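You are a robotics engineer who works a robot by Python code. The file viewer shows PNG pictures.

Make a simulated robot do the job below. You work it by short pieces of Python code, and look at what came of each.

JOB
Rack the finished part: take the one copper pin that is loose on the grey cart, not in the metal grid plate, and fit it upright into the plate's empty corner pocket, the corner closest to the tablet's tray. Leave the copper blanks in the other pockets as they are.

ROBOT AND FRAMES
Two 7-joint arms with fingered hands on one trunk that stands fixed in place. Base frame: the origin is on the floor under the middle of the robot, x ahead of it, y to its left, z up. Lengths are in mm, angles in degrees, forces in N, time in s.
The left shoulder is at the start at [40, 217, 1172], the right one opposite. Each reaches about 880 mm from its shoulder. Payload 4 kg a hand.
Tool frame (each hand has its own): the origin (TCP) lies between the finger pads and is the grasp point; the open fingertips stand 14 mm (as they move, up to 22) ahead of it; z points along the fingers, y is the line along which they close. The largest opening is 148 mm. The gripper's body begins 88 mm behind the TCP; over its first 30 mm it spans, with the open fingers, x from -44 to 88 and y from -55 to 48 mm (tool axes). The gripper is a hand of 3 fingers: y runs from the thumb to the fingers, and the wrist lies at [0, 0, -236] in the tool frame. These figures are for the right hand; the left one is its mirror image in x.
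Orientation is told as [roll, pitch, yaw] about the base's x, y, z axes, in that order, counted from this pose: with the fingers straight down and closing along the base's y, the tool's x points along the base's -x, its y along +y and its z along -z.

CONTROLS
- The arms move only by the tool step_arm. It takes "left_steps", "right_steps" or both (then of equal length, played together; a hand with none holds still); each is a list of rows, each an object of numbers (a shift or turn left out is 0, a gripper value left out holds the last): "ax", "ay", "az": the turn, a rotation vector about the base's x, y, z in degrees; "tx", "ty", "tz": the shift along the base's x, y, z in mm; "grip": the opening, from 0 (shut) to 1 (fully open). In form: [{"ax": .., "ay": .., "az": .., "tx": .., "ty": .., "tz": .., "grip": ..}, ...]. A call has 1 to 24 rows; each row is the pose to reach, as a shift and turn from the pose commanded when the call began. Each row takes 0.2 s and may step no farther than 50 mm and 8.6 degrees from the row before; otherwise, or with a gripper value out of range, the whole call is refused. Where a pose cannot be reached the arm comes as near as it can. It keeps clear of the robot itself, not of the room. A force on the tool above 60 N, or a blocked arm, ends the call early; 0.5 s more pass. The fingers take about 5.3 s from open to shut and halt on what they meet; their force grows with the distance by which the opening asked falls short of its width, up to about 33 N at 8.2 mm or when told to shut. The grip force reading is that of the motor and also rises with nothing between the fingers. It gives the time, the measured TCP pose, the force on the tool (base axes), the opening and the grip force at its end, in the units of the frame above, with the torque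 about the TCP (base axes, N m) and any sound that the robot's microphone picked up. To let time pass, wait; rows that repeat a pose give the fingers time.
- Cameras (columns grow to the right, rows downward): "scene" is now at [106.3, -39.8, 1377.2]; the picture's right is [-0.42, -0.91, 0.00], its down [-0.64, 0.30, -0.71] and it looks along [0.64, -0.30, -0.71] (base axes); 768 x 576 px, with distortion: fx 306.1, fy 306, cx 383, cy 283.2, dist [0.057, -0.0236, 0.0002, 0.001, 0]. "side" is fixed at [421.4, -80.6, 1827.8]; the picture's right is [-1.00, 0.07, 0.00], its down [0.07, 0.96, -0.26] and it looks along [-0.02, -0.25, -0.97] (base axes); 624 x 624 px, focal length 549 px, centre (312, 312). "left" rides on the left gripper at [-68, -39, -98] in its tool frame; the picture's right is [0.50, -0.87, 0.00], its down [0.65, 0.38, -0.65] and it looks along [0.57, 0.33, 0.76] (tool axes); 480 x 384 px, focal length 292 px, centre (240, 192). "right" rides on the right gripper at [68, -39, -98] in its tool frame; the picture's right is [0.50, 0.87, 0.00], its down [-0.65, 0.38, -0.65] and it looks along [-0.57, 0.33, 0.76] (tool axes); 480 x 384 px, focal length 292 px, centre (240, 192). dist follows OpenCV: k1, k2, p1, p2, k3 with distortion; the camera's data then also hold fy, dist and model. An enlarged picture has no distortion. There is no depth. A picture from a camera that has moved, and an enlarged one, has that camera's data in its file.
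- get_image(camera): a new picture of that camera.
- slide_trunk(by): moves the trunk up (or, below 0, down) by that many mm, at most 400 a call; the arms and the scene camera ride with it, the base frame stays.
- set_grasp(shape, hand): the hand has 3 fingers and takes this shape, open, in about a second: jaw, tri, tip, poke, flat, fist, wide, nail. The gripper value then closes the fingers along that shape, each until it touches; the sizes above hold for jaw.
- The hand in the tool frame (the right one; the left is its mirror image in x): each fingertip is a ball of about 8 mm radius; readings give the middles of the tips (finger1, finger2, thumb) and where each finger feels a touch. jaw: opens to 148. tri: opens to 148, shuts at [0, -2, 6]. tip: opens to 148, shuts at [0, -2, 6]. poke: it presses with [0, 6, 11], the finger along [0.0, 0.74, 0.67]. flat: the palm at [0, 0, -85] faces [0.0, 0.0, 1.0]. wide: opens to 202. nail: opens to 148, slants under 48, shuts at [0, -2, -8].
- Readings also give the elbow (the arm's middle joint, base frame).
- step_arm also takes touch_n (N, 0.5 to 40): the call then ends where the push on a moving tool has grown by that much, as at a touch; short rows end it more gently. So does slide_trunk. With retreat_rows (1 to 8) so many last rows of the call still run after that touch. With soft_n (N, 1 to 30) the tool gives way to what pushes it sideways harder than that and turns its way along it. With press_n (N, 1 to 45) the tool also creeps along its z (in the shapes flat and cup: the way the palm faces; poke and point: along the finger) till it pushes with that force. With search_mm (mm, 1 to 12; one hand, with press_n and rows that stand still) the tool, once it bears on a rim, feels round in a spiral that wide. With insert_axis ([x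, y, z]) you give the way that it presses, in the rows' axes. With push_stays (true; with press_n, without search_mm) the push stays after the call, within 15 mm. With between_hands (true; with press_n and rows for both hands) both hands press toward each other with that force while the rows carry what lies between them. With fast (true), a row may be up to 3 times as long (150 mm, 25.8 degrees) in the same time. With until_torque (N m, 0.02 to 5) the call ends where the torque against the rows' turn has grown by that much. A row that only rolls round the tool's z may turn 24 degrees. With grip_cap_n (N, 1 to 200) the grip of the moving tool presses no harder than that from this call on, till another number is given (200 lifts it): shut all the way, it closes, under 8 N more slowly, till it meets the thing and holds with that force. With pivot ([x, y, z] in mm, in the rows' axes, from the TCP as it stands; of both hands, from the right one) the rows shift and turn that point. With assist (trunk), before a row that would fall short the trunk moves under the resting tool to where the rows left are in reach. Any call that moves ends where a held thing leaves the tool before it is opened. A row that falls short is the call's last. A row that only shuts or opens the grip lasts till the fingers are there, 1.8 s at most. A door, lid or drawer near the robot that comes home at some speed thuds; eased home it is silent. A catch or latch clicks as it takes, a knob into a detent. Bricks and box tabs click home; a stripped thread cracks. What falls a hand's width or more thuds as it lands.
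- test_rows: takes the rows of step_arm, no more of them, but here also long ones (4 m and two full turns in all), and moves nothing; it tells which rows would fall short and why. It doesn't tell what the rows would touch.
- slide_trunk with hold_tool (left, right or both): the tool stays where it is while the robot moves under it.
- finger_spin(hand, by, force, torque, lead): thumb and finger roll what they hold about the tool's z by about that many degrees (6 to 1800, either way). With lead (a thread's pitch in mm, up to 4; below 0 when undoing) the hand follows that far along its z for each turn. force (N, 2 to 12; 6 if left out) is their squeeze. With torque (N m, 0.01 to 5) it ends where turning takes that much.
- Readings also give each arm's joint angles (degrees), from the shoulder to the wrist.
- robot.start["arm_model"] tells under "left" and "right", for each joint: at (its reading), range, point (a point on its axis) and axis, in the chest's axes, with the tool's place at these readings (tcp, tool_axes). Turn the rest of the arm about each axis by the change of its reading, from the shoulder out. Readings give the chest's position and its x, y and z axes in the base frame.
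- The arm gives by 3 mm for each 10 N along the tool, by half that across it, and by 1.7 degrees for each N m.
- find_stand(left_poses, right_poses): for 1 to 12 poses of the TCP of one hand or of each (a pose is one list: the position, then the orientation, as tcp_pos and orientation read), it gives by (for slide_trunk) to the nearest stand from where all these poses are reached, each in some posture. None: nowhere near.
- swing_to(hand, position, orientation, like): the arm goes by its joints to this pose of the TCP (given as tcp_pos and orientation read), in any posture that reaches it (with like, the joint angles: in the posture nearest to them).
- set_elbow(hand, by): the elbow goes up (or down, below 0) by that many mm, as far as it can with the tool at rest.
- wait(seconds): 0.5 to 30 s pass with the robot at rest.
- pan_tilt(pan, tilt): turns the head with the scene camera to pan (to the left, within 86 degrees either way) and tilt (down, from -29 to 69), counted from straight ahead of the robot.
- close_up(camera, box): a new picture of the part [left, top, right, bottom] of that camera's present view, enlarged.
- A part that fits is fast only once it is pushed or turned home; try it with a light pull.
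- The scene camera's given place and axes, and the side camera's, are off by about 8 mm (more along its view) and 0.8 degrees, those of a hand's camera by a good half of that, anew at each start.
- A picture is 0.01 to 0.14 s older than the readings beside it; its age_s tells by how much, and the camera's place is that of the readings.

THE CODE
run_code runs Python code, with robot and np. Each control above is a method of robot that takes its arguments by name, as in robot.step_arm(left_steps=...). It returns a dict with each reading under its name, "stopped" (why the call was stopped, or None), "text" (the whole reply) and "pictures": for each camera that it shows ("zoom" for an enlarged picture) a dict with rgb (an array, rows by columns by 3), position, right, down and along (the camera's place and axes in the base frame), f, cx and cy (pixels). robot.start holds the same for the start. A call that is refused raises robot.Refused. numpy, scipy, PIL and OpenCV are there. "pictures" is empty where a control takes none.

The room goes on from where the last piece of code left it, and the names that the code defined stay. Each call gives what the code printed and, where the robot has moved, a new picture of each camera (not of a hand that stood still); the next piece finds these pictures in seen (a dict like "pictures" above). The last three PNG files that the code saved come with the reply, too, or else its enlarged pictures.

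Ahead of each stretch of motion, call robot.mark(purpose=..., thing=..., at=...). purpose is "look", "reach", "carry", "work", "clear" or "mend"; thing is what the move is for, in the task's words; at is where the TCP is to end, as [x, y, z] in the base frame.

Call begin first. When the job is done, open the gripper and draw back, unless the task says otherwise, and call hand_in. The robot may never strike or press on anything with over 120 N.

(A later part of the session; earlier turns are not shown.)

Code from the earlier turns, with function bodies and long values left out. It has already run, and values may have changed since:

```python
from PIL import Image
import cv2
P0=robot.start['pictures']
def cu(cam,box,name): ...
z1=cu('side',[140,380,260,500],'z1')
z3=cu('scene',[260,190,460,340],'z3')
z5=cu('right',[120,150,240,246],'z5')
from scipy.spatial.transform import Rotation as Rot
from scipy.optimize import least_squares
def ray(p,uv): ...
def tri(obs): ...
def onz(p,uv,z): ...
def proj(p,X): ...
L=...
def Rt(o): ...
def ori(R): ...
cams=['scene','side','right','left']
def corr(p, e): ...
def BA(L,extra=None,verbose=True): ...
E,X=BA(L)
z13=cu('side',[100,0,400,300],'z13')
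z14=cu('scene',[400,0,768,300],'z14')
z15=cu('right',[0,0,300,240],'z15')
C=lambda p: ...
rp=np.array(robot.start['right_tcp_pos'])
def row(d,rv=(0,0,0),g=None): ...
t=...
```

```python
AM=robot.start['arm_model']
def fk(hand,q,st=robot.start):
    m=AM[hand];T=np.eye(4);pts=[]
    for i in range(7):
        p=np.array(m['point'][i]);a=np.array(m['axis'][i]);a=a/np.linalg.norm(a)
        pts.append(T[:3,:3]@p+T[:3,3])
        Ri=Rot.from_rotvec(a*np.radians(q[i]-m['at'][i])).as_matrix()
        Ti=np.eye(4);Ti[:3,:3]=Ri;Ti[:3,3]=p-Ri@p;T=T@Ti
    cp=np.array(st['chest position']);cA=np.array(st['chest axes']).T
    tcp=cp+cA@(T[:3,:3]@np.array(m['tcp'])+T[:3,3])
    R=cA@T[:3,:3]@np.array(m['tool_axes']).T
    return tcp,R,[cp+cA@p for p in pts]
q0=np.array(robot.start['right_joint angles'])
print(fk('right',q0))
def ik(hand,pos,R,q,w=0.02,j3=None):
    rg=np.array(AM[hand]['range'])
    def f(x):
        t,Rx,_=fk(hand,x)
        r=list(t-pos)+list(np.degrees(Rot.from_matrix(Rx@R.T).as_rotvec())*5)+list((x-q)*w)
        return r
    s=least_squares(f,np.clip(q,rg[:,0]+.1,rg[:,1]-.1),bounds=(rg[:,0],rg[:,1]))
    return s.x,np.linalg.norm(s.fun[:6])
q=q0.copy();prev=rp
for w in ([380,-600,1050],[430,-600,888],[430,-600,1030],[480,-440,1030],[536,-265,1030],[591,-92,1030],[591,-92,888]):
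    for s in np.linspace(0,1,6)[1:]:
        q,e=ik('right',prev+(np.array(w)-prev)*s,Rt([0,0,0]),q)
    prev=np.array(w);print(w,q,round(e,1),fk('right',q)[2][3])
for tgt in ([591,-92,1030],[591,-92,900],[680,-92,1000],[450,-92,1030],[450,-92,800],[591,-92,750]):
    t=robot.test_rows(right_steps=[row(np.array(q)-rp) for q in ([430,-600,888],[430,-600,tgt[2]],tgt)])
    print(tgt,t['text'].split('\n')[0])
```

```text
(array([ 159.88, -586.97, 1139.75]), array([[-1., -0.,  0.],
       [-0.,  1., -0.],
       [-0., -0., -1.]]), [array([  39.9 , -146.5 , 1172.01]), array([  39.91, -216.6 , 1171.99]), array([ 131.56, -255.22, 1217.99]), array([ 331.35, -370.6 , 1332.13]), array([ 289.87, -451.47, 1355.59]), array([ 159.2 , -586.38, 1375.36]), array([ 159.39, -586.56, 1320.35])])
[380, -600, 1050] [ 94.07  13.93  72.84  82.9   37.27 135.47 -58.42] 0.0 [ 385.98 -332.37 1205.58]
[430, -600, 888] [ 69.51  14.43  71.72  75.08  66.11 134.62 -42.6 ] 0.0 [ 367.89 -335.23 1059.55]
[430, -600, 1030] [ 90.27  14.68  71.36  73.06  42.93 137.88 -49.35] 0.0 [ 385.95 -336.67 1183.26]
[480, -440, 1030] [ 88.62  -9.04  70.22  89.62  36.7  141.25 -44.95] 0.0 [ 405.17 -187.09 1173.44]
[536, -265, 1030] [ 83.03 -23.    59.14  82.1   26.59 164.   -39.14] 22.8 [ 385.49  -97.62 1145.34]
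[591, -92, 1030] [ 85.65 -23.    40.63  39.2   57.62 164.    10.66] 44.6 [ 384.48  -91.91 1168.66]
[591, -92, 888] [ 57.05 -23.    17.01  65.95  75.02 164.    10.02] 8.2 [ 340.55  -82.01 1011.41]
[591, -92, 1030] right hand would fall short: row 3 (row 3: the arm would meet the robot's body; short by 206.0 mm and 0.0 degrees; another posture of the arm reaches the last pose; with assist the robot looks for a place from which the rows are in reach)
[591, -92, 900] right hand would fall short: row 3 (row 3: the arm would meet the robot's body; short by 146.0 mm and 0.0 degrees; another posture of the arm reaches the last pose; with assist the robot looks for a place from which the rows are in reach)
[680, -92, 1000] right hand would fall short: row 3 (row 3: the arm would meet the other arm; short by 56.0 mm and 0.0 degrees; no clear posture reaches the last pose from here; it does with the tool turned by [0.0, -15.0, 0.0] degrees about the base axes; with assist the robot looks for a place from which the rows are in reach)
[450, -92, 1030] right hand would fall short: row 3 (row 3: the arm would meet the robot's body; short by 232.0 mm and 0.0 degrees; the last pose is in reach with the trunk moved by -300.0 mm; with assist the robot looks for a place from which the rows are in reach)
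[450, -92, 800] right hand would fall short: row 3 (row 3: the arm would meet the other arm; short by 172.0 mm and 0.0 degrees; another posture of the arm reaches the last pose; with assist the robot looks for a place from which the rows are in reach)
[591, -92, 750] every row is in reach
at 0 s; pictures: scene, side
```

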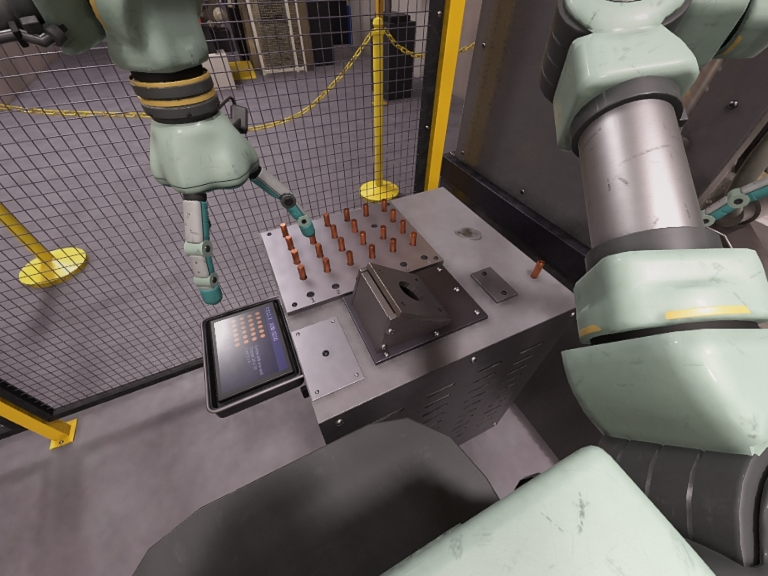

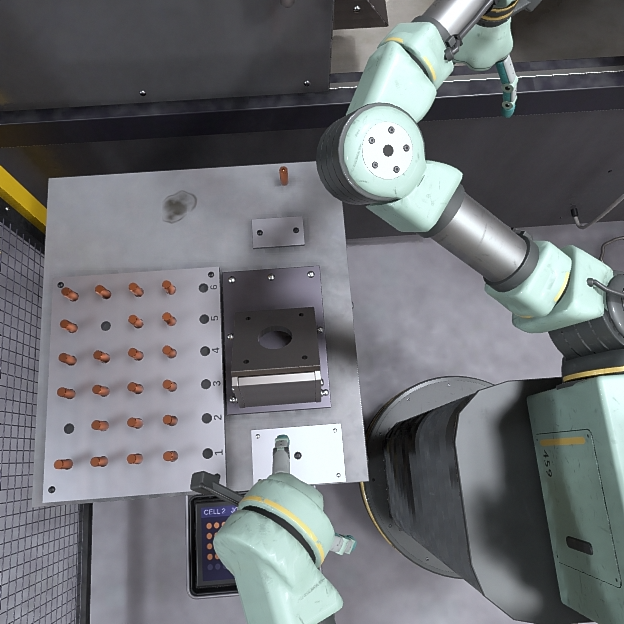

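```python
rng=np.random.default_rng(0)
rg=np.array(AM['right']['range'])
def ik3(pos,R,q,j3):
    def f(x):
        t,Rx,_=fk('right',x)
        return list(t-pos)+list(np.degrees(Rot.from_matrix(Rx@R.T).as_rotvec())*5)+[(x[2]-j3)*5]
    s=least_squares(f,np.clip(q,rg[:,0]+.1,rg[:,1]-.1),bounds=(rg[:,0],rg[:,1]),max_nfev=60)
    return s.x,np.linalg.norm(s.fun)
for pos in ([430,-600,1000],[430,-600,888],[591,-92,1000],[591,-92,888]):
  print(pos)
  for j3 in (-110,-90,-70,-50,-30,0,30):
    sols=[]
    for q5,q6 in ((120,110),(-60,-110),(40,-110),(-140,110)):
        q,e=ik3(np.array(pos),Rt([0,0,0]),np.array([80,50,j3,80,q5,q6,0.]),j3)
        if e<1 and not any(np.abs(q-s).max()<3 for s in sols): sols.append(q)
    for s in sols: print('  ',np.round(s),np.round(fk('right',s)[2][3]))
```

```text
[430, -600, 1000]
   [ 114.   75. -110.   75.  134. -116.  -53.] [ 154. -563. 1211.]
   [ 114.   75. -110.   74. -124.  116.   50.] [ 154. -563. 1211.]
   [  99.   76.  -90.   75.  133. -123.  -49.] [ 157. -563. 1191.]
   [  99.   76.  -90.   74. -133.  123.   46.] [ 157. -563. 1191.]
   [  85.   75.  -70.   75.  132. -131.  -44.] [ 161. -563. 1171.]
   [  85.   75.  -70.   74. -143.  131.   41.] [ 161. -563. 1171.]
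   [  71.   73.  -50.   75.  133. -141.  -38.] [ 168. -559. 1149.]
   [  71.   73.  -50.   75. -156.  141.   33.] [ 168. -559. 1149.]
   [  60.   69.  -30.   75.  139. -159.  -25.] [ 180. -551. 1121.]
   [ -41.  111.   30.   75. -101.   98.   56.] [ 157. -551. 1265.]
[430, -600, 888]
   [  98.   76. -110.   75.  123.  -94.  -63.] [ 158. -563. 1177.]
   [  98.   76. -110.   75. -113.   94.   61.] [ 158. -563. 1178.]
   [  83.   76.  -90.   75.  121. -100.  -60.] [ 155. -564. 1158.]
   [  83.   76.  -90.   75. -121.  100.   58.] [ 155. -564. 1158.]
   [  68.   76.  -70.   75.  119. -106.  -58.] [ 153. -563. 1138.]
   [  68.   76.  -70.   75. -128.  106.   55.] [ 153. -563. 1138.]
   [  55.   73.  -50.   75.  117. -114.  -55.] [ 154. -560. 1115.]
   [  55.   73.  -50.   75. -138.  114.   50.] [ 154. -560. 1115.]
   [  43.   69.  -30.   75.  115. -125.  -50.] [ 157. -552. 1085.]
   [  43.   69.  -30.   75. -152.  125.   42.] [ 158. -552. 1085.]
   [ 35.  55.   0.  75. 161. 157.   9.] [ 184. -517. 1020.]
   [  35.   55.   -0.   75.  116. -157.  -36.] [ 184. -517. 1020.]
[591, -92, 1000]
   [ 106.   15. -110.   68.  141.  -98.  -11.] [ 388. -282. 1264.]
   [ 106.   15. -110.   68.  -99.   98.  109.] [ 388. -282. 1264.]
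   [  97.   16.  -90.   68.  133. -115.    0.] [ 396. -291. 1213.]
   [  97.   16.  -90.   68. -123.  115.  103.] [ 396. -291. 1213.]
   [  87.   15.  -70.   68.  130. -135.   12.] [ 400. -282. 1162.]
   [  87.   15.  -70.   68. -151.  135.   91.] [ 400. -282. 1162.]
[591, -92, 888]
   [  95.   15. -110.   69.  128.  -89.  -13.] [ 400. -284. 1192.]
   [  95.   15. -110.   69. -104.   89.  115.] [ 400. -284. 1192.]
   [  85.   17.  -90.   69.  119. -105.   -5.] [ 397. -292. 1141.]
   [  85.   17.  -90.   69. -127.  105.  109.] [ 397. -292. 1141.]
   [  75.   15.  -70.   69.  113. -123.    2.] [ 391. -284. 1089.]
   [  75.   15.  -70.   69. -152.  123.   97.] [ 391. -284. 1089.]
   [  66.   10.  -50.   69.  109. -144.   10.] [ 380. -257. 1043.]
at 0 s; pictures: none, as the robot has not moved
```

```python
for up in (160,120):
 for yaw in (0,30,60):
  for zc in (950,975,1010):
    qs=([400,-600,1000],[430,-600,888],[430,-600,930],[520,-480,zc],[591,-300,zc],[591,-92,zc],[591,-92,886],[591,-92,1000])
    t=robot.test_rows(right_steps=[row([0,0,-up])]+[row(np.array(q)-rp-[0,0,up],(0,0,yaw if i>2 else 0)) for i,q in enumerate(qs)])
    print(up,yaw,zc,t['text'].split('\n')[0][:170])
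for qg in ([99,76,-90,75,133,-123,-49],[99,76,-90,74,-133,123,46],[71,73,-50,75,-156,141,33],[71,73,-50,75,133,-141,-38]):
    print([tuple(np.round(fk('right',q0+(np.array(qg)-q0)*s)[0]).astype(int).tolist()) for s in np.linspace(0,1,7)])
```

```text
160 0 950 every row is in reach
160 0 975 every row is in reach
160 0 1010 right hand would fall short: row 7 (row 7: the arm would meet the robot's body; short by 61.0 mm and 0.0 degrees; another posture of the arm reaches the last pose; with a
160 30 950 every row is in reach
160 30 975 every row is in reach
160 30 1010 right hand would fall short: row 7 (row 7: the arm would meet the robot's body; short by 63.0 mm and 0.0 degrees; another posture of the arm reaches the last pose; with a
160 60 950 every row is in reach
160 60 975 every row is in reach
160 60 1010 right hand would fall short: row 7 (row 7: the arm would meet the robot's body; short by 48.0 mm and 0.0 degrees; another posture of the arm reaches the last pose; with a
120 0 950 right hand would fall short: row 9 (row 9: the arm would meet the robot's body; short by 35.0 mm and 0.0 degrees; another posture of the arm reaches the last pose; with a
120 0 975 right hand would fall short: row 7, 9 (row 7: the arm would meet the robot's body; short by 73.0 mm and 0.0 degrees; another posture of the arm reaches the last pose; wit
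120 0 1010 right hand would fall short: row 7, 8, 9 (row 7: the arm would meet the robot's body; short by 94.0 mm and 0.0 degrees; another posture of the arm reaches the last pose; 
120 30 950 right hand would fall short: row 9 (row 9: the arm would meet the robot's body; short by 36.0 mm and 0.0 degrees; another posture of the arm reaches the last pose; with a
120 30 975 right hand would fall short: row 7, 9 (row 7: the arm would meet the robot's body; short by 72.0 mm and 0.0 degrees; another posture of the arm reaches the last pose; wit
120 30 1010 right hand would fall short: row 7, 8, 9 (row 7: the arm would meet the robot's body; short by 91.0 mm and 0.0 degrees; another posture of the arm reaches the last pose; 
120 60 950 right hand would fall short: row 9 (row 9: the arm would meet the robot's body; short by 34.0 mm and 0.0 degrees; another posture of the arm reaches the last pose; with a
120 60 975 right hand would fall short: row 7, 9 (row 7: the arm would meet the other arm; short by 113.0 mm and 0.0 degrees; another posture of the arm reaches the last pose; with 
120 60 1010 right hand would fall short: row 7, 8, 9 (row 7: the arm would meet the robot's body; short by 93.0 mm and 0.0 degrees; another posture of the arm reaches the last pose; 
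[(160, -587, 1140), (-29, -667, 1333), (-42, -585, 1634), (215, -425, 1784), (532, -368, 1612), (615, -460, 1259), (429, -597, 998)]
[(160, -587, 1140), (8, -526, 1269), (-3, -387, 1413), (149, -265, 1477), (369, -259, 1397), (496, -395, 1199), (428, -603, 998)]
[(160, -587, 1140), (27, -523, 1241), (29, -410, 1376), (176, -315, 1441), (377, -308, 1365), (488, -416, 1178), (431, -597, 999)]
[(160, -587, 1140), (-12, -683, 1301), (-2, -655, 1585), (253, -530, 1728), (538, -444, 1560), (597, -479, 1227), (431, -598, 999)]
at 0 s; pictures: scene, side
```

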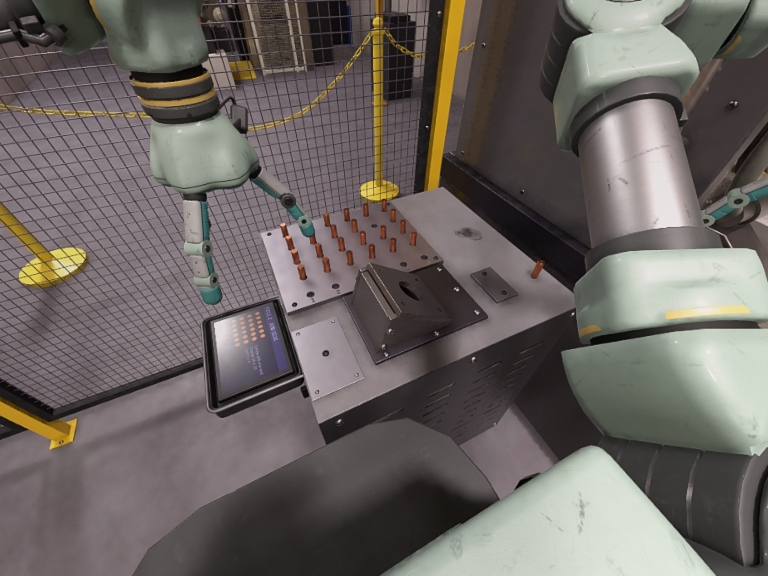

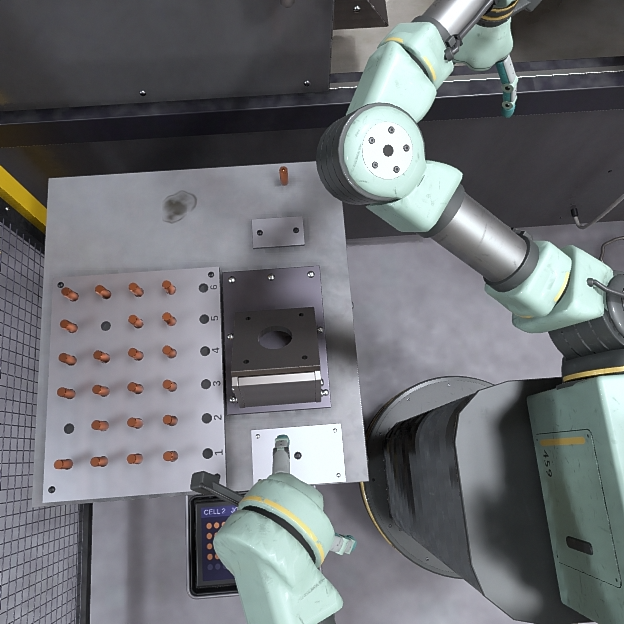

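```python
for pos in ([430,-600,888],[520,-480,965],[591,-300,965],[591,-92,965],[591,-92,888]):
  print(pos)
  for j3 in (70,50,30,15,0,-15,-30,-60):
    sols=[]
    for q5,q6 in ((60,130),(140,130),(-140,130)):
        q,e=ik3(np.array(pos)-[0,0,160],Rt([0,0,0]),np.array([50,0,j3,70,q5,q6,0.]),j3)
        if e<1 and not any(np.abs(q-s).max()<3 for s in sols): sols.append(q)
    for s in sols: print('  ',np.round(s),np.round(fk('right',s)[2][3]+[0,0,160]))
```

```text
[430, -600, 888]
   [ 50.  17.  70.  61.  99. 117. -18.] [ 310. -348. 1122.]
   [ 40.  22.  50.  61. 116. 129. -12.] [ 265. -377. 1091.]
   [ 31.  31.  30.  61. 140. 131.   2.] [ 220. -419. 1086.]
   [ 27.  39.  15.  61. 161. 126.  17.] [ 194. -453. 1098.]
   [  27.   54.  -15.   61. -160.  108.   41.] [ 168. -507. 1148.]
   [  31.   59.  -30.   61. -146.   99.   49.] [ 167. -522. 1174.]
   [  45.   65.  -60.   61. -124.   84.   58.] [ 175. -538. 1218.]
[520, -480, 965]
   [ 64.  -0.  70.  70.  80. 121. -15.] [ 372. -244. 1179.]
   [ 53.   6.  50.  70.  88. 140. -17.] [ 341. -276. 1132.]
   [ 45.  15.  30.  70. 100. 156. -14.] [ 306. -327. 1106.]
   [ 42.  24.  15.  70. 119. 158.  -2.] [ 282. -371. 1104.]
   [ 40.  33.  -0.  70. 146. 149.  18.] [ 262. -414. 1117.]
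   [  58.   55.  -60.   70. -141.  105.   67.] [ 243. -502. 1225.]
[591, -300, 965]
   [ 67. -18.  70.  67.  78. 112.   9.] [ 371. -128. 1203.]
   [ 59. -14.  50.  67.  85. 128.   7.] [ 357. -152. 1161.]
   [ 52.  -6.  30.  67.  95. 143.   7.] [ 343. -194. 1128.]
   [ 49.   1.  15.  67. 106. 152.  11.] [ 334. -234. 1114.]
   [ 48.  10.  -0.  67. 123. 153.  22.] [ 327. -277. 1112.]
   [ 49.  17. -15.  67. 146. 146.  38.] [ 323. -319. 1123.]
   [  63.   34.  -60.   66. -154.  114.   79.] [ 329. -398. 1199.]
[591, -92, 965]
   [ 50. -21.  15.  64.  98. 142.  32.] [ 320.  -90. 1132.]
   [ 49. -14.   0.  64. 110. 148.  36.] [ 326. -128. 1120.]
   [ 50.  -6. -15.  64. 127. 149.  47.] [ 335. -169. 1120.]
   [ 53.   1. -30.  64. 150. 142.  62.] [ 346. -207. 1131.]
[591, -92, 888]
   [ 47. -19.  15.  54. 115. 121.  49.] [ 312. -104. 1114.]
   [ 46. -13.   0.  54. 127. 124.  54.] [ 316. -135. 1105.]
   [ 47.  -7. -15.  54. 143. 125.  63.] [ 323. -167. 1104.]
   [ 49.  -1. -30.  54. 160. 121.  73.] [ 332. -197. 1112.]
   [  58.    8.  -60.   54. -164.  107.   93.] [ 357. -242. 1150.]
at 0 s; pictures: none, as the robot has not moved
```

```python
def show(r):
    for k in ('stopped','time_s','right_tcp_pos','right_orientation','right_ft_force','right_wrist_torque','right_finger_gap','right_gripper_force','right_fingertips','right_joint angles','right_elbow','left_tcp_pos','chest position'):
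        if k in r: print(k,r[k])
    for k in r:
        if k not in robot.start: print(k,r[k])
robot.mark(purpose='reach',thing='the loose copper pin',at=[430,-600,882])
r=robot.slide_trunk(by=160,hold_tool='right');show(r)
rp=np.array(r['right_tcp_pos'])
qs=([400,-600,1000],[430,-600,882],[430,-600,930],[520,-480,965],[591,-300,965],[591,-92,965],[591,-92,882],[591,-92,990])
print(robot.test_rows(right_steps=[row(np.array(q)-rp) for q in qs])['text'])
```

```text
stopped None
time_s 3.0
right_tcp_pos [164.4, -589.5, 1135.7]
right_orientation [0.0, 0.1, 0.0]
right_ft_force [-0.4, 0.3, -0.1]
right_wrist_torque [0.02, -0.01, -0.01]
right_finger_gap 147.8
right_gripper_force 0.0
right_fingertips [[70.5, 41.2, 5.7], [-71.4, 40.6, 5.6], [0.2, -82.3, 5.6]]
right_joint angles [94.3, 24.1, 83.5, 117.8, 47.4, 112.9, -89.2]
right_elbow [360.0, -391.4, 1359.8]
left_tcp_pos [452.8, -15.1, 1294.9]
chest position [6.0, -2.4, 1331.0]
every row is in reach
right fingertips at the last pose, as now bent (base frame): [[519.0, -49.0, 987.0], [661.0, -49.0, 987.0], [590.0, -172.0, 987.0]]
at 3 s; pictures: scene, left, side
```

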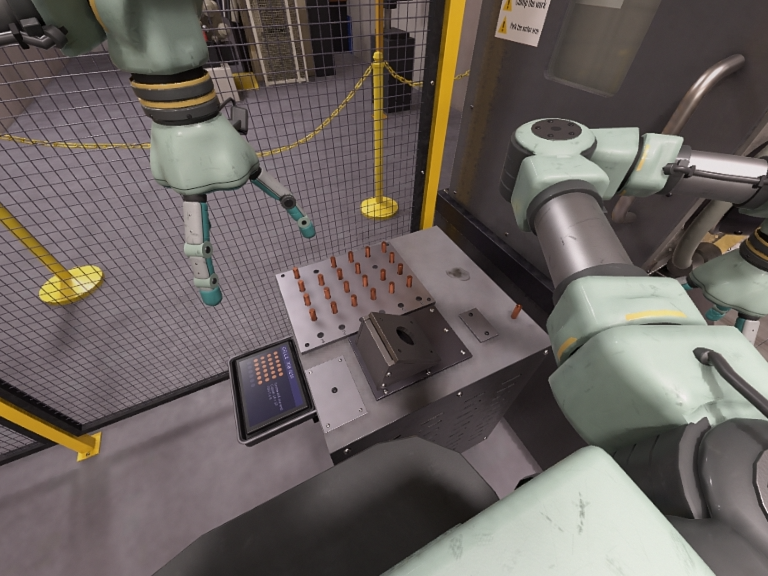

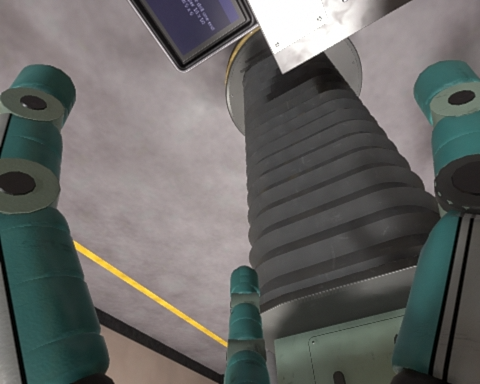

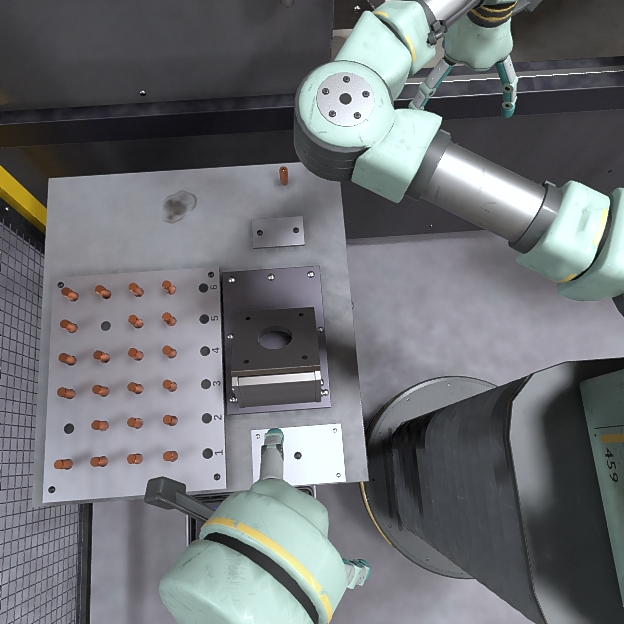

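```python
z17=cu('scene',[560,30,768,240],'z17');z17['cam']='scene'
z18=cu('scene',[280,230,540,425],'z18');z18['cam']='scene'
s=dict(seen['scene']);s['cam']='scene'
def und(uv,p=s):
    K=np.array([[p['f'],0,p['cx']],[0,p['fy'],p['cy']],[0,0,1]])
    return cv2.undistortPoints(np.array([[uv]],float),K,p['dist'],P=K)[0,0]
for uv in ((738,62),(630,215)):
    o,d=ray(C(s),und(uv));h=o+d*(-790-o[1])/d[1];print(h)
for uv in ((700,88),(675,127),(620,208)):
    o,d=ray(C(s),und(uv));print(o+d*(h[0]-o[0])/d[0])
```

```text
z17 (576, 768, 3) {'position': array([ 107.1,  -40.2, 1537.5]), 'right': array([-0.42, -0.91,  0.  ]), 'down': array([-0.64,  0.3 , -0.71]), 'along': array([ 0.64, -0.3 , -0.71]), 'f': 846.6, 'cx': -327.9, 'cy': 691.7, 'age_s': 0.041}
z18 (576, 768, 3) {'position': array([ 107.1,  -40.2, 1537.5]), 'right': array([-0.42, -0.91,  0.  ]), 'down': array([-0.64,  0.3 , -0.71]), 'along': array([ 0.64, -0.3 , -0.71]), 'f': 912.4, 'cx': 306.1, 'cy': 158.1, 'age_s': 0.041}
[ 401.49 -790.   1421.21]
[ 408.53 -790.   1137.88]
[ 408.53 -740.44 1387.87]
[ 408.53 -739.66 1329.02]
[ 408.53 -731.47 1171.81]
at 3 s; pictures: z17.png, z18.png
```

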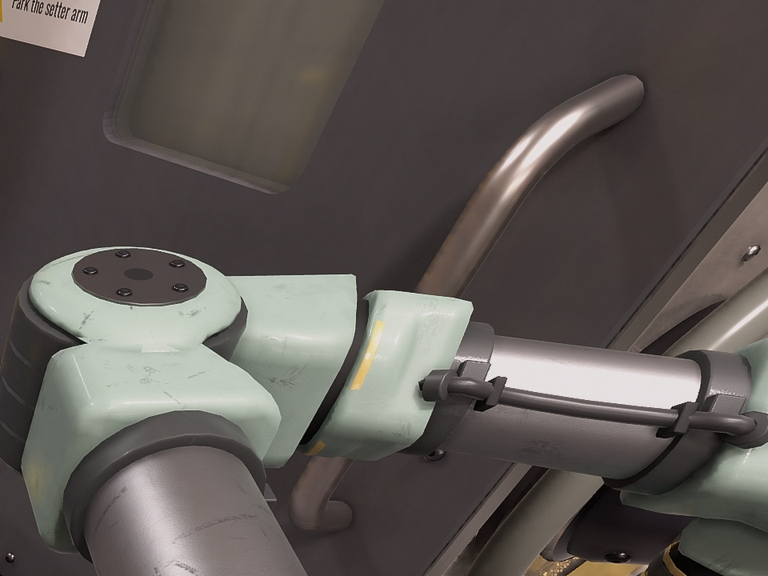

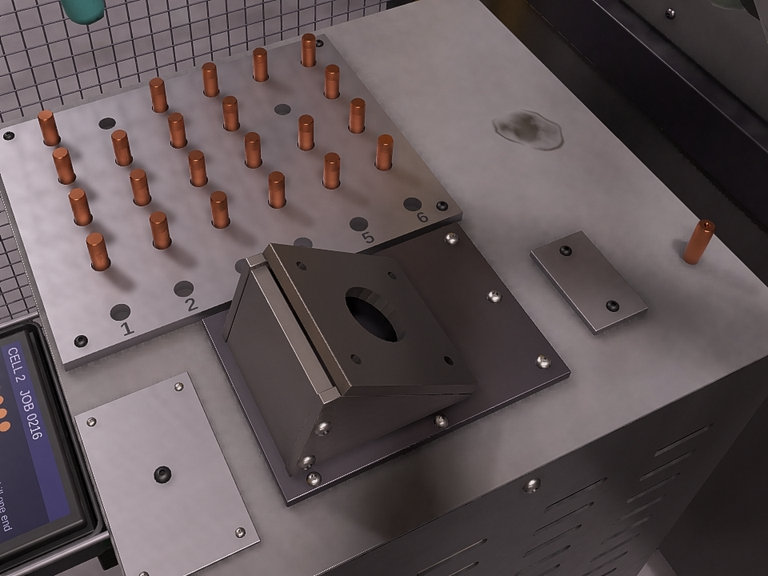

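```python
def bez(P,n,ease=True):
    P=np.array(P,float);t=np.linspace(0,1,400)
    from math import comb
    m=len(P)-1
    c=sum(comb(m,i)*((1-t)**(m-i)*t**i)[:,None]*P[i] for i in range(m+1))
    l=np.r_[0,np.cumsum(np.linalg.norm(np.diff(c,axis=0),axis=1))]
    u=np.arange(1,n+1)/n
    if ease:u=u*u*(3-2*u)
    return np.array([np.interp(u*l[-1],l,c[:,i]) for i in range(3)]).T
pts=bez([rp,[400,-596,1060],[430,-600,945]],18)
rows=[row(p-rp,g=1-0.70*min(1,(i+1)/16)) for i,p in enumerate(pts)]
print(robot.test_rows(right_steps=rows)['text'])
r=robot.step_arm(right_steps=rows);show(r);rA=r
a1=cu('right',[180,100,300,196],'a1');a1['cam']='right'
a2=cu('right',[120,80,360,272],'a2');a2['cam']='right'
a3=cu('side',[220,90,350,220],'a3');a3['cam']='side'
```

```text
every row is in reach
right fingertips at the last pose, as now bent (base frame): [[358.0, -557.0, 942.0], [500.0, -557.0, 942.0], [429.0, -680.0, 942.0]]
stopped None
time_s 7.8
right_tcp_pos [428.7, -598.8, 947.3]
right_orientation [0.0, 0.1, -0.1]
right_ft_force [0.0, -0.4, -0.1]
right_wrist_torque [0.01, -0.02, -0.02]
right_finger_gap 44.6
right_gripper_force 0.1
right_fingertips [[25.8, 15.0, 6.1], [-26.6, 15.1, 5.5], [-0.3, -30.1, 5.6]]
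right_joint angles [61.6, 13.1, 78.8, 71.6, 81.9, 119.0, -30.2]
right_elbow [347.6, -331.3, 1169.3]
left_tcp_pos [453.1, -14.8, 1295.1]
chest position [7.1, -0.8, 1330.0]
right joints allow a turn about the tool's z of [200.0, -150.0]
a1 (384, 480, 3) {'position': array([ 361.3, -638.4, 1045.6]), 'right': array([-0.5 ,  0.87,  0.  ]), 'down': array([0.66, 0.38, 0.65]), 'along': array([ 0.56,  0.33, -0.76]), 'f': 1168.1, 'cx': 240.0, 'cy': 368.0, 'age_s': 0.034}
a2 (384, 480, 3) {'position': array([ 361.3, -638.4, 1045.6]), 'right': array([-0.5 ,  0.87,  0.  ]), 'down': array([0.66, 0.38, 0.65]), 'along': array([ 0.56,  0.33, -0.76]), 'f': 584.1, 'cx': 240.0, 'cy': 224.0, 'age_s': 0.034}
a3 (624, 624, 3) {'position': array([ 421.4,  -80.6, 1827.8]), 'right': array([-1.  ,  0.07,  0.  ]), 'down': array([ 0.07,  0.96, -0.26]), 'along': array([-0.02, -0.25, -0.97]), 'f': 2633.2, 'cx': 441.6, 'cy': 1065.6, 'age_s': 0.099}
at 8 s; pictures: scene, right, side, a1.png, a2.png, a3.png
```

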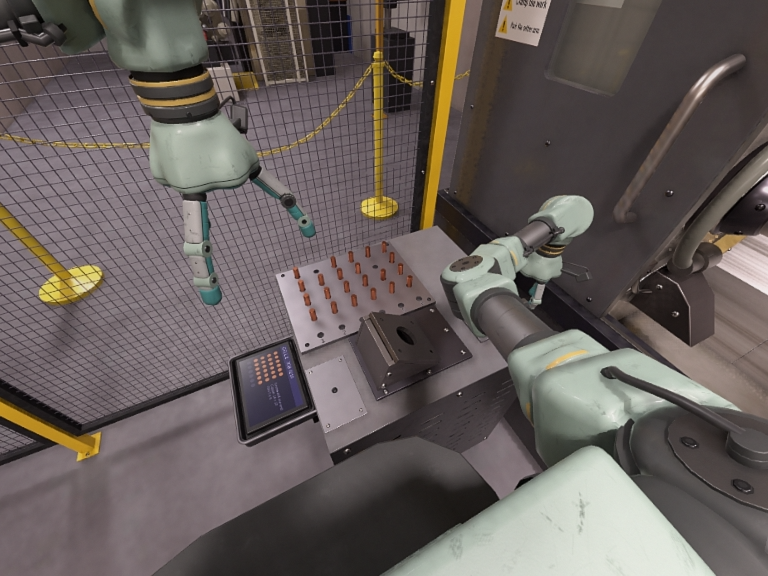

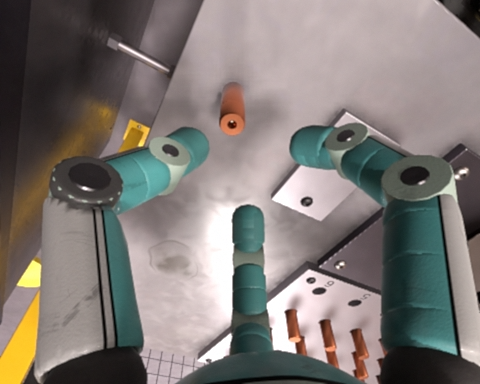

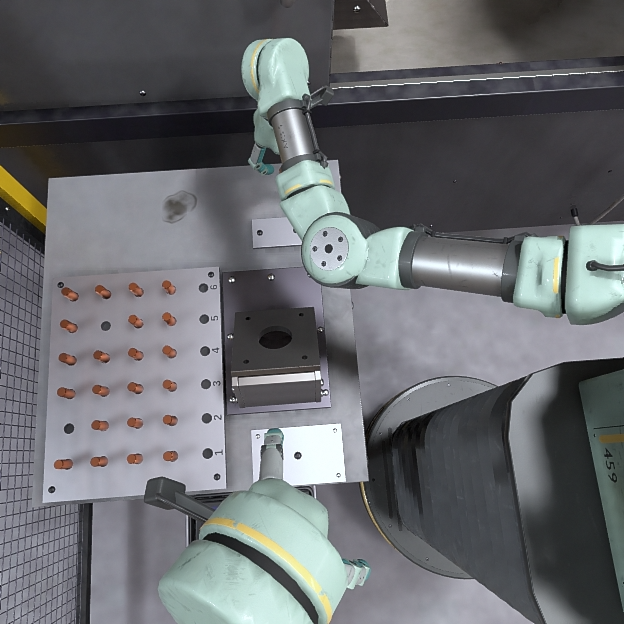

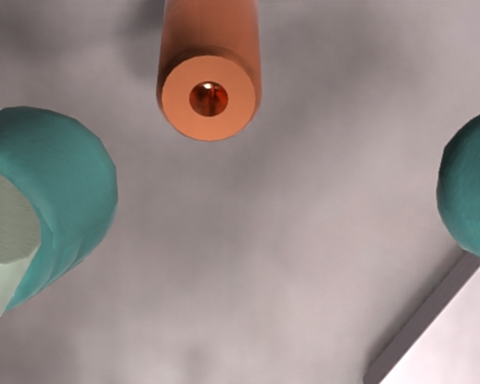

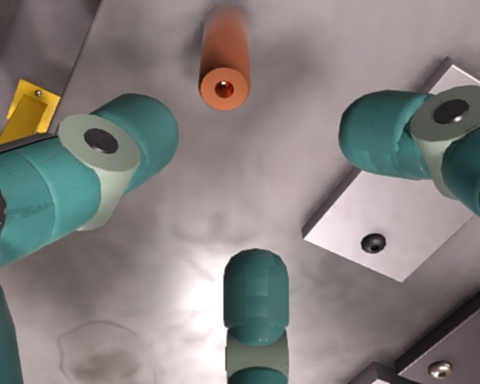

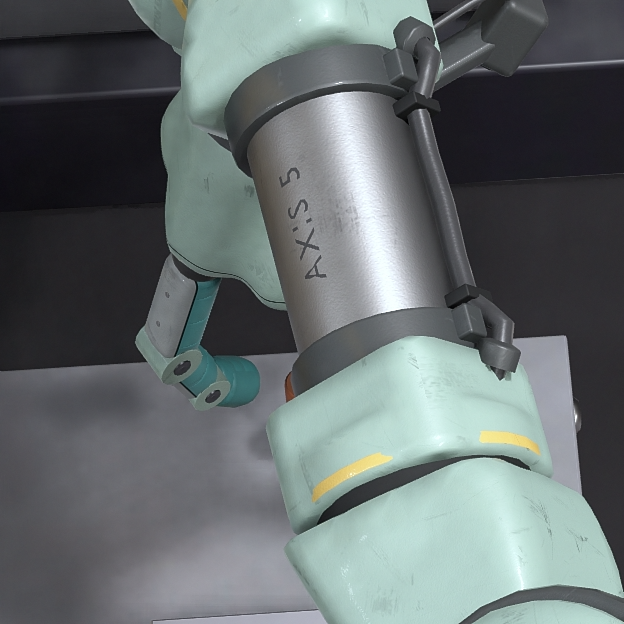

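```python
a4=cu('right',[140,70,260,166],'a4');a4['cam']='right'
a5=cu('right',[265,100,415,220],'a5');a5['cam']='right'
a6=cu('right',[220,190,420,350],'a6');a6['cam']='right'
def tool(r): return np.array(r['right_tcp_pos']),Rt(r['right_orientation'])
t,R=tool(rA)
for f in rA['right_fingertips']: print(proj(a2,t+R@f),proj(C(a2),t+R@f))
print(proj(C(a1),X['pintop']),proj(a1,X['pintop']))
print(R.T@(a1['position']-t)); t,R=tool(robot.start);print(R.T@(z5['position']-t))
```

```text
a4 (384, 480, 3) {'position': array([ 361.3, -638.4, 1045.6]), 'right': array([-0.5 ,  0.87,  0.  ]), 'down': array([0.66, 0.38, 0.65]), 'along': array([ 0.56,  0.33, -0.76]), 'f': 1168.1, 'cx': 400.0, 'cy': 488.0, 'age_s': 0.034}
a5 (384, 480, 3) {'position': array([ 361.3, -638.4, 1045.6]), 'right': array([-0.5 ,  0.87,  0.  ]), 'down': array([0.66, 0.38, 0.65]), 'along': array([ 0.56,  0.33, -0.76]), 'f': 934.5, 'cx': -80.0, 'cy': 294.4, 'age_s': 0.034}
a6 (384, 480, 3) {'position': array([ 361.3, -638.4, 1045.6]), 'right': array([-0.5 ,  0.87,  0.  ]), 'down': array([0.66, 0.38, 0.65]), 'along': array([ 0.56,  0.33, -0.76]), 'f': 700.9, 'cx': 48.0, 'cy': 4.8, 'age_s': 0.034}
[367.88 126.38] [367.33 121.67]
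[241.09 281.33] [242.49 275.92]
[114.79 128.2 ] [118.74 124.12]
[230.66  89.43] [229.92  93.83]
[ 67.5  -39.72 -98.18]
[ 69.67 -38.27 -99.11]
at 8 s; pictures: a4.png, a5.png, a6.png
```

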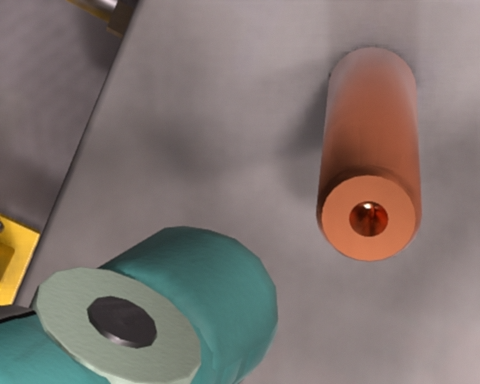

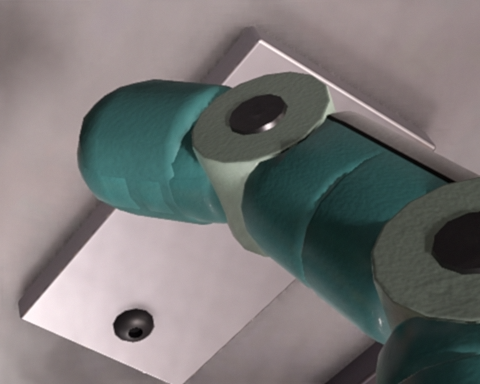

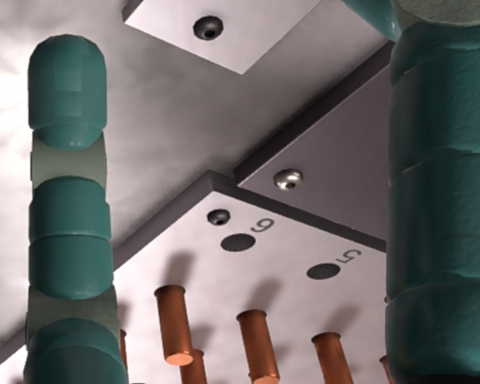

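```python
from scipy.ndimage import map_coordinates
def teal_edge(p,c,r0,angs):
    im=p['rgb'].astype(float);m=(im[...,1]-im[...,0])/(im.sum(2)+30)
    lum=im[...,0]
    out=[]
    for a in np.radians(angs):
        rr=np.arange(r0*.7,r0*1.35,.25);u=c[0]+rr*np.cos(a);v=c[1]+rr*np.sin(a)
        val=map_coordinates(lum,[v-.5,u-.5],order=1);g=np.convolve(np.gradient(val),np.ones(7)/7,'same');i=g.argmax()
        out.append((u[i],v[i]))
    return np.array(out)
edges=[(a5,0,teal_edge(a5,(146,147),66,np.arange(130,260,8))),(a6,1,teal_edge(a6,(67,73),38,np.arange(185,360,10))),(a4,2,teal_edge(a4,(196,308),81,np.arange(-105,30,8)))]
for p,i,e in edges:
    D=np.array([ray(p,uv)[1] for uv in e]);n=np.linalg.lstsq(D,np.ones(len(D)),rcond=None)[0];ca=1/np.linalg.norm(n);n*=ca
    t,R=tool(rA);dist=np.linalg.norm(t+R@rA['right_fingertips'][i]-p['position'])
    print(i,proj(a2,p['position']+n*100),'rad',dist*np.sqrt(1-ca*ca),'rms',np.std(np.arccos(D@n))*dist)
L['pintop']+= [(a1,(208.7,98.5)),(z18,(707.5,224))]
L['sA'].append((a5,(135.5,332)));L['cA'].append((a5,(21,317)));L['cB'].append((a5,(261,41)))
L['h6']+=[(a6,(238,242.5)),(z18,(412,204.5))];L['h5']+=[(a6,(323.5,271.5)),(z18,(358.5,224))];L['gc6'].append((a6,(213.5,190)))
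L['h1'].append((z18,(120,312)));L['h2'].append((z18,(183.5,289)));L['h5b'].append((z18,(282.5,109.5)))
L['p6top'].append((a6,(179.5,359)))
L['cA'].append((z18,(582.5,231)));L['cB'].append((z18,(648.5,307.5)))
L['sD'].append((z18,(143.5,575)));L['sE'].append((z18,(240.5,532)));L['sF'].append((z18,(179,386)));L['sG'].append((z18,(92,422)))
def extra(E,X):
    r=[];t,R=tool(rA)
    for p,i,e in edges:
        q=corr(p,E['right']);c=t+R@rA['right_fingertips'][i]
        for uv in e[::2]:
            o,d=ray(q,uv);r.append((np.linalg.norm(np.cross(c-o,d))-8.1)/0.5)
    return r
E,X=BA(L,extra)
t,R=tool(rA)
for f in rA['right_fingertips']: print(proj(C(a2),t+R@f))
```

```text
0 [378.5  132.57] rad 8.1918192706864 rms 0.086519937640724
1 [255.97 281.1 ] rad 8.51369915109823 rms 0.13908083417554637
2 [137.77 135.26] rad 8.45891758916916 rms 0.10680261175699529
scene [ 4.04  2.13 -3.14 -1.02  0.19  0.03] [1.6  1.26 1.26 0.06 0.1  0.09]
side [  3.15   4.5  -10.98   0.01   0.15  -0.14] [2.85 2.66 1.8  0.14 0.16 0.11]
right [-4.06  1.16 -8.87  0.29  0.11  0.13] [0.2  0.23 0.98 0.05 0.05 0.1 ]
left [-1.82 -0.91 -1.58  0.12 -0.34  0.14] [1.82 1.66 2.13 0.22 0.25 0.23]
pintop [ 433.17 -606.28  892.76] [0.59 0.4  1.08] [0.3, 0.7, 0.3, 0.1, 0.9]
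sA [ 487.   -497.67  854.2 ] [0.6  0.59 1.  ] [0.2, 0.7, 0.5, 0.2]
sB [ 416.45 -498.38  854.15] [0.65 0.61 1.02] [1.4, 1.0, 0.7]
cA [ 501.34 -527.41  850.33] [0.62 0.55 1.01] [0.8, 0.3, 1.1, 0.5, 1.0]
cB [ 402.2  -527.24  850.39] [0.53 0.54 1.01] [0.7, 0.8, 1.1, 0.5, 0.5]
h1 [595.52 -91.18 855.51] [1.14 1.07 1.02] [0.8, 0.3, 0.2]
h2 [ 595.81 -151.44  855.53] [1.05 1.02 1.02] [0.4, 0.4, 0.4]
h5 [ 596.7  -332.03  855.53] [0.75 0.85 1.  ] [0.2, 0.3, 0.2, 0.4]
h6 [ 597.   -392.23  855.54] [0.71 0.76 1.  ] [0.1, 0.5, 0.6, 0.1, 0.9]
h5b [ 777.41 -331.4   855.53] [0.96 0.97 1.02] [0.1, 0.1, 0.4, 0.4]
sC [440.69 -76.98 848.41] [0.99 1.06 1.28] [0.5, 0.8, 0.3, 0.6]
sD [372.26 -39.33 845.61] [1.03 1.12 1.22] [0.7, 0.4, 0.6, 0.4, 1.5]
sE [ 372.2  -115.36  845.62] [0.93 1.03 1.2 ] [0.2, 0.4, 0.6, 0.3, 0.5]
cart [320.34 -25.74 840.87] [1.12 1.17 1.54] [0.4, 0.2, 0.7]
p1top [655.86 -91.13 892.11] [1.23 1.12 1.03] [0.3, 0.2]
p2top [ 655.9  -151.16  892.12] [1.15 1.07 1.03] [0.3, 0.1]
fixA [ 536.77 -214.38  954.81] [0.99 0.94 1.06] [3.1, 0.5, 0.9]
fixB [ 392.85 -215.39  954.78] [0.87 0.9  1.04] [0.7, 0.5, 0.4]
gc6 [ 566.83 -432.5   855.49] [0.68 0.7  1.  ] [0.4, 0.4, 1.2, 0.5]
sF [ 508.84 -114.9   845.61] [0.98 1.02 1.22] [0.1, 0.1, 0.7, 0.3]
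sG [508.17 -38.68 845.59] [1.08 1.12 1.22] [0.5, 0.3, 0.4]
wcE [ 361.3  -126.7   843.37] [0.94 1.04 1.21] [0.5, 0.4, 1.1, 0.9]
fh1 [ 417.09 -232.27  943.42] [0.86 0.87 1.04] [0.2, 0.2, 0.1]
fh2 [ 513.19 -231.89  943.44] [0.94 0.89 1.05] [0.4, 0.2, 0.4]
fh3 [ 514.03 -321.38  879.46] [0.85 0.82 1.11] [0.6, 0.2, 0.1]
fh4 [ 417.79 -321.55  879.45] [0.79 0.81 1.11] [1.1, 0.3, 0.3]
p6top [ 657.33 -391.64  892.14] [0.8 0.8 1. ] [0.9, 0.2, 0.4, 0.2]
[375.99 130.55]
[255.05 276.74]
[140.58 132.73]
at 8 s; pictures: none, as the robot has not moved
```

```python
p0=dict(P0['right']);p0['cam']='right'
def teal_edge2(p,c,r0,angs):
    im=p['rgb'].astype(float);m=-(im[...,1]-im[...,0])
    out=[]
    for a in np.radians(angs):
        rr=np.arange(r0*.6,r0*1.5,.2);u=c[0]+rr*np.cos(a);v=c[1]+rr*np.sin(a)
        val=map_coordinates(m,[v-.5,u-.5],order=1);g=np.convolve(np.gradient(val),np.ones(9)/9,'same');i=g.argmax()
        out.append((u[i],v[i]))
    return np.array(out)
edges0=[(p0,0,teal_edge2(p0,(438,93),28,np.arange(165,300,8))),(p0,1,teal_edge2(p0,(247,275),13,np.arange(185,360,12))),(p0,2,teal_edge2(p0,(63,95),28,np.arange(-120,15,8)))]
im=cv2.resize(p0['rgb'],None,fx=2,fy=2)
for _,_,e in edges0:
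    for u,v in e: cv2.circle(im,(int(u*2),int(v*2)),1,(255,0,0),-1)
Image.fromarray(im).save('e0.png')
# nominal camera in the tool frame
camT=dict(position=np.array([68,-39.2,-98.4]),right=np.array([.5,.866,0]),down=np.array([-.6555,.3785,-.6535]),along=np.array([-.566,.3268,.7569]))
def intool(p,e):
    q=dict(p);q.update(camT);return corr(q,e)
def fres(e,off,sets):
    r=[]
    for ed,rr in sets:
        for p,i,pts in ed:
            q=intool(p,e);c=np.array(rr['right_fingertips'][i]);u=np.r_[c[:2],0];u/=np.linalg.norm(u)
            op=rr['right_finger_gap']>100
            ax=np.array([0,0,1.]) if op else (-u*.85+np.array([0,0,.5]))
            c=c+ax*off[0]
            for uv in pts[::2]:
                o,d=ray(q,uv);r.append((np.linalg.norm(np.cross(c-o,d))-off[1])/0.4)
    return r
sets=[(edges,rA),(edges0,robot.start)]
s=least_squares(lambda x:fres(x[:6],x[6:],sets)+list(x[:3]/[3,3,5])+list((x[3:6]-[.25,.15,.15])/.15),[0,0,0,0,0,0,0,8.2])
print(s.x,np.sqrt(np.diag(np.linalg.inv(s.jac.T@s.jac))),np.std(s.fun))
```

```text
[-4.32  0.83 -9.2   0.45 -0.15  0.51 -0.8   8.91] [0.36 0.33 0.31 0.11 0.13 0.08 0.22 0.14] 0.9797000072597865
at 8 s; pictures: e0.png
```

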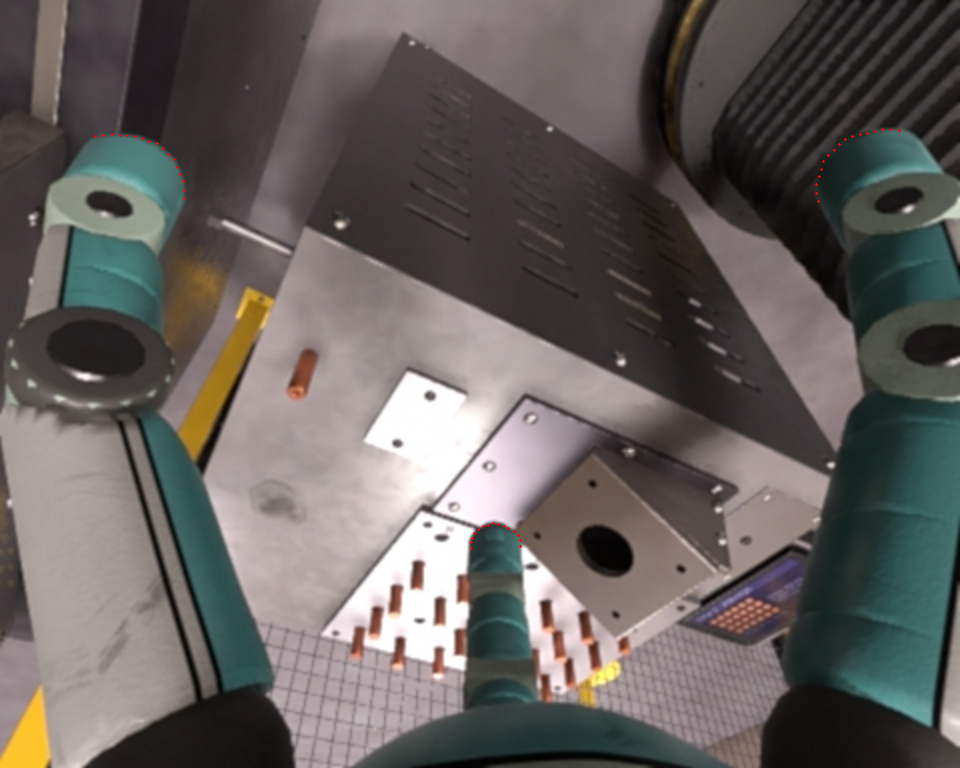

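```python
off=s.x[6:]
def extra(E,X):
    r=fres(E['right'],off,sets)
    r.append((np.linalg.norm(X['h1']-X['h6'])-300)/2)
    return r
E,X=BA(L,extra,verbose=False)
for c in cams:print(c,E[c])
for k in ('pintop','h1','h2','h6','p1top','cart','fixA'):print(k,X[k])
t,R=tool(rA)
q=intool(a1,E['right']);o,d=ray(q,(208.7,98.5));dist=np.linalg.norm(X['pintop']-C(a1)['position']);print('pin in tool',o+d*dist, R.T@(X['pintop']-t))
print('width px expected',16*a1['f']/((X['pintop']-C(a1)['position'])@C(a1)['along']+1))
print(a1['rgb'][92,150:164].tolist(),a1['rgb'][92,255:268].tolist())
pf=dict(rA['pictures']['right']);pf['cam']='right'
for p,uv,w in ((a2,(100,141),10),(pf,(88,176),12)):
    o,d=ray(intool(p,E['right']),uv);print('thumb joint',o+d*(w-o[0])/d[0])
print('fixture back', tri([(C(z3),(381,301)),(C(z1),(481,30))]), onz(C(z1),(520,146),851))
```

```text
scene [ 2.87 -0.55 -1.89 -1.07  0.39  0.28]
side [  0.95   2.46 -10.97  -0.04   0.22   0.14]
right [-4.85  0.16 -9.2   0.16  0.09  0.44]
left [-1.55 -1.36 -3.64  0.2  -0.41  0.24]
pintop [ 432.52 -607.38  893.34]
h1 [597.51 -93.48 856.62]
h2 [ 597.44 -153.67  856.64]
h6 [ 597.2  -394.22  856.62]
p1top [657.77 -93.79 893.15]
cart [322.7  -26.65 842.89]
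fixA [ 538.03 -216.3   956.04]
pin in tool [-3.58 -8.22 53.7 ] [-3.93 -8.57 53.96]
width px expected 106.14191581137366
[[157, 144, 143], [157, 143, 143], [158, 144, 144], [159, 146, 146], [159, 145, 144], [151, 133, 130], [111, 85, 79], [91, 57, 47], [95, 57, 44], [90, 50, 36], [85, 42, 26], [101, 51, 30], [147, 84, 56], [187, 112, 79]] [[157, 85, 60], [150, 81, 58], [151, 84, 62], [152, 87, 67], [153, 91, 73], [148, 94, 78], [148, 106, 95], [153, 126, 121], [148, 131, 128], [145, 131, 130], [143, 131, 130], [141, 129, 128], [139, 127, 126]]
Traceback (most recent call last):
  File "code20", line 14, in <module>
    pf=dict(rA['pictures']['right']);pf['cam']='right'
            ~~~~~~~~~~~~~~^^^^^^^^^
KeyError: 'right'
at 8 s; pictures: none, as the robot has not moved
```

```python
pf=dict(seen['right']);pf['cam']='right'
for p,uv,w in ((a2,(100,141),10),(pf,(88,176),12)):
    o,d=ray(intool(p,E['right']),uv);print('thumb joint',o+d*(w-o[0])/d[0])
print('fixture back', tri([(C(z3),(381,301)),(C(z1),(481,30))]), onz(C(z1),(520,146),851))
```

```text
thumb joint [ 10.   -39.55 -17.51]
thumb joint [ 12.   -57.22 -45.86]
fixture back (array([ 538.11, -195.35,  947.6 ]), [np.float64(0.09819649013782968), np.float64(0.09819649013779776)]) [ 539.1  -167.68  851.  ]
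at 8 s; pictures: none, as the robot has not moved
```

```python
robot.mark(purpose='reach',thing='the loose copper pin',at=[432,-607,883])
pts=bez([[0,0,0],[3.3,-8.3,-15],[3.3,-8.3,-30],[3.3,-8.3,-64.5]],7)
rows=[row(p,g=0.30-(0.30-27/148)*(i+1)/7) for i,p in enumerate(pts)]
r=robot.step_arm(right_steps=rows);show(r);rB=r
b1=cu('right',[170,110,330,238],'b1');b1['cam']='right'
b2=cu('right',[210,170,290,234],'b2');b2['cam']='right'
```

```text
stopped None
time_s 9.6
right_tcp_pos [432.6, -606.9, 884.2]
right_orientation [0.0, 0.2, 0.0]
right_ft_force [-1.1, 0.3, -0.2]
right_wrist_torque [-0.04, 0.0, 0.02]
right_finger_gap 27.4
right_gripper_force 0.1
right_fingertips [[19.6, 10.1, 5.5], [-17.8, 11.9, 5.7], [-0.2, -21.1, 5.5]]
right_joint angles [55.6, 15.9, 79.4, 60.6, 93.4, 109.1, -18.5]
right_elbow [325.0, -344.5, 1142.4]
left_tcp_pos [453.1, -14.9, 1295.2]
chest position [7.0, -1.1, 1330.0]
right joints allow a turn about the tool's z of [190.0, -190.0]
b1 (384, 480, 3) {'position': array([ 363.5, -645.7,  983.2]), 'right': array([-0.5 ,  0.87,  0.  ]), 'down': array([0.66, 0.38, 0.65]), 'along': array([ 0.56,  0.33, -0.76]), 'f': 876.1, 'cx': 210.0, 'cy': 246.0, 'age_s': 0.035}
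b2 (384, 480, 3) {'position': array([ 363.5, -645.7,  983.2]), 'right': array([-0.5 ,  0.87,  0.  ]), 'down': array([0.66, 0.38, 0.65]), 'along': array([ 0.56,  0.33, -0.76]), 'f': 1752.2, 'cx': 180.0, 'cy': 132.0, 'age_s': 0.035}
at 10 s; pictures: scene, right, side, b1.png, b2.png
```

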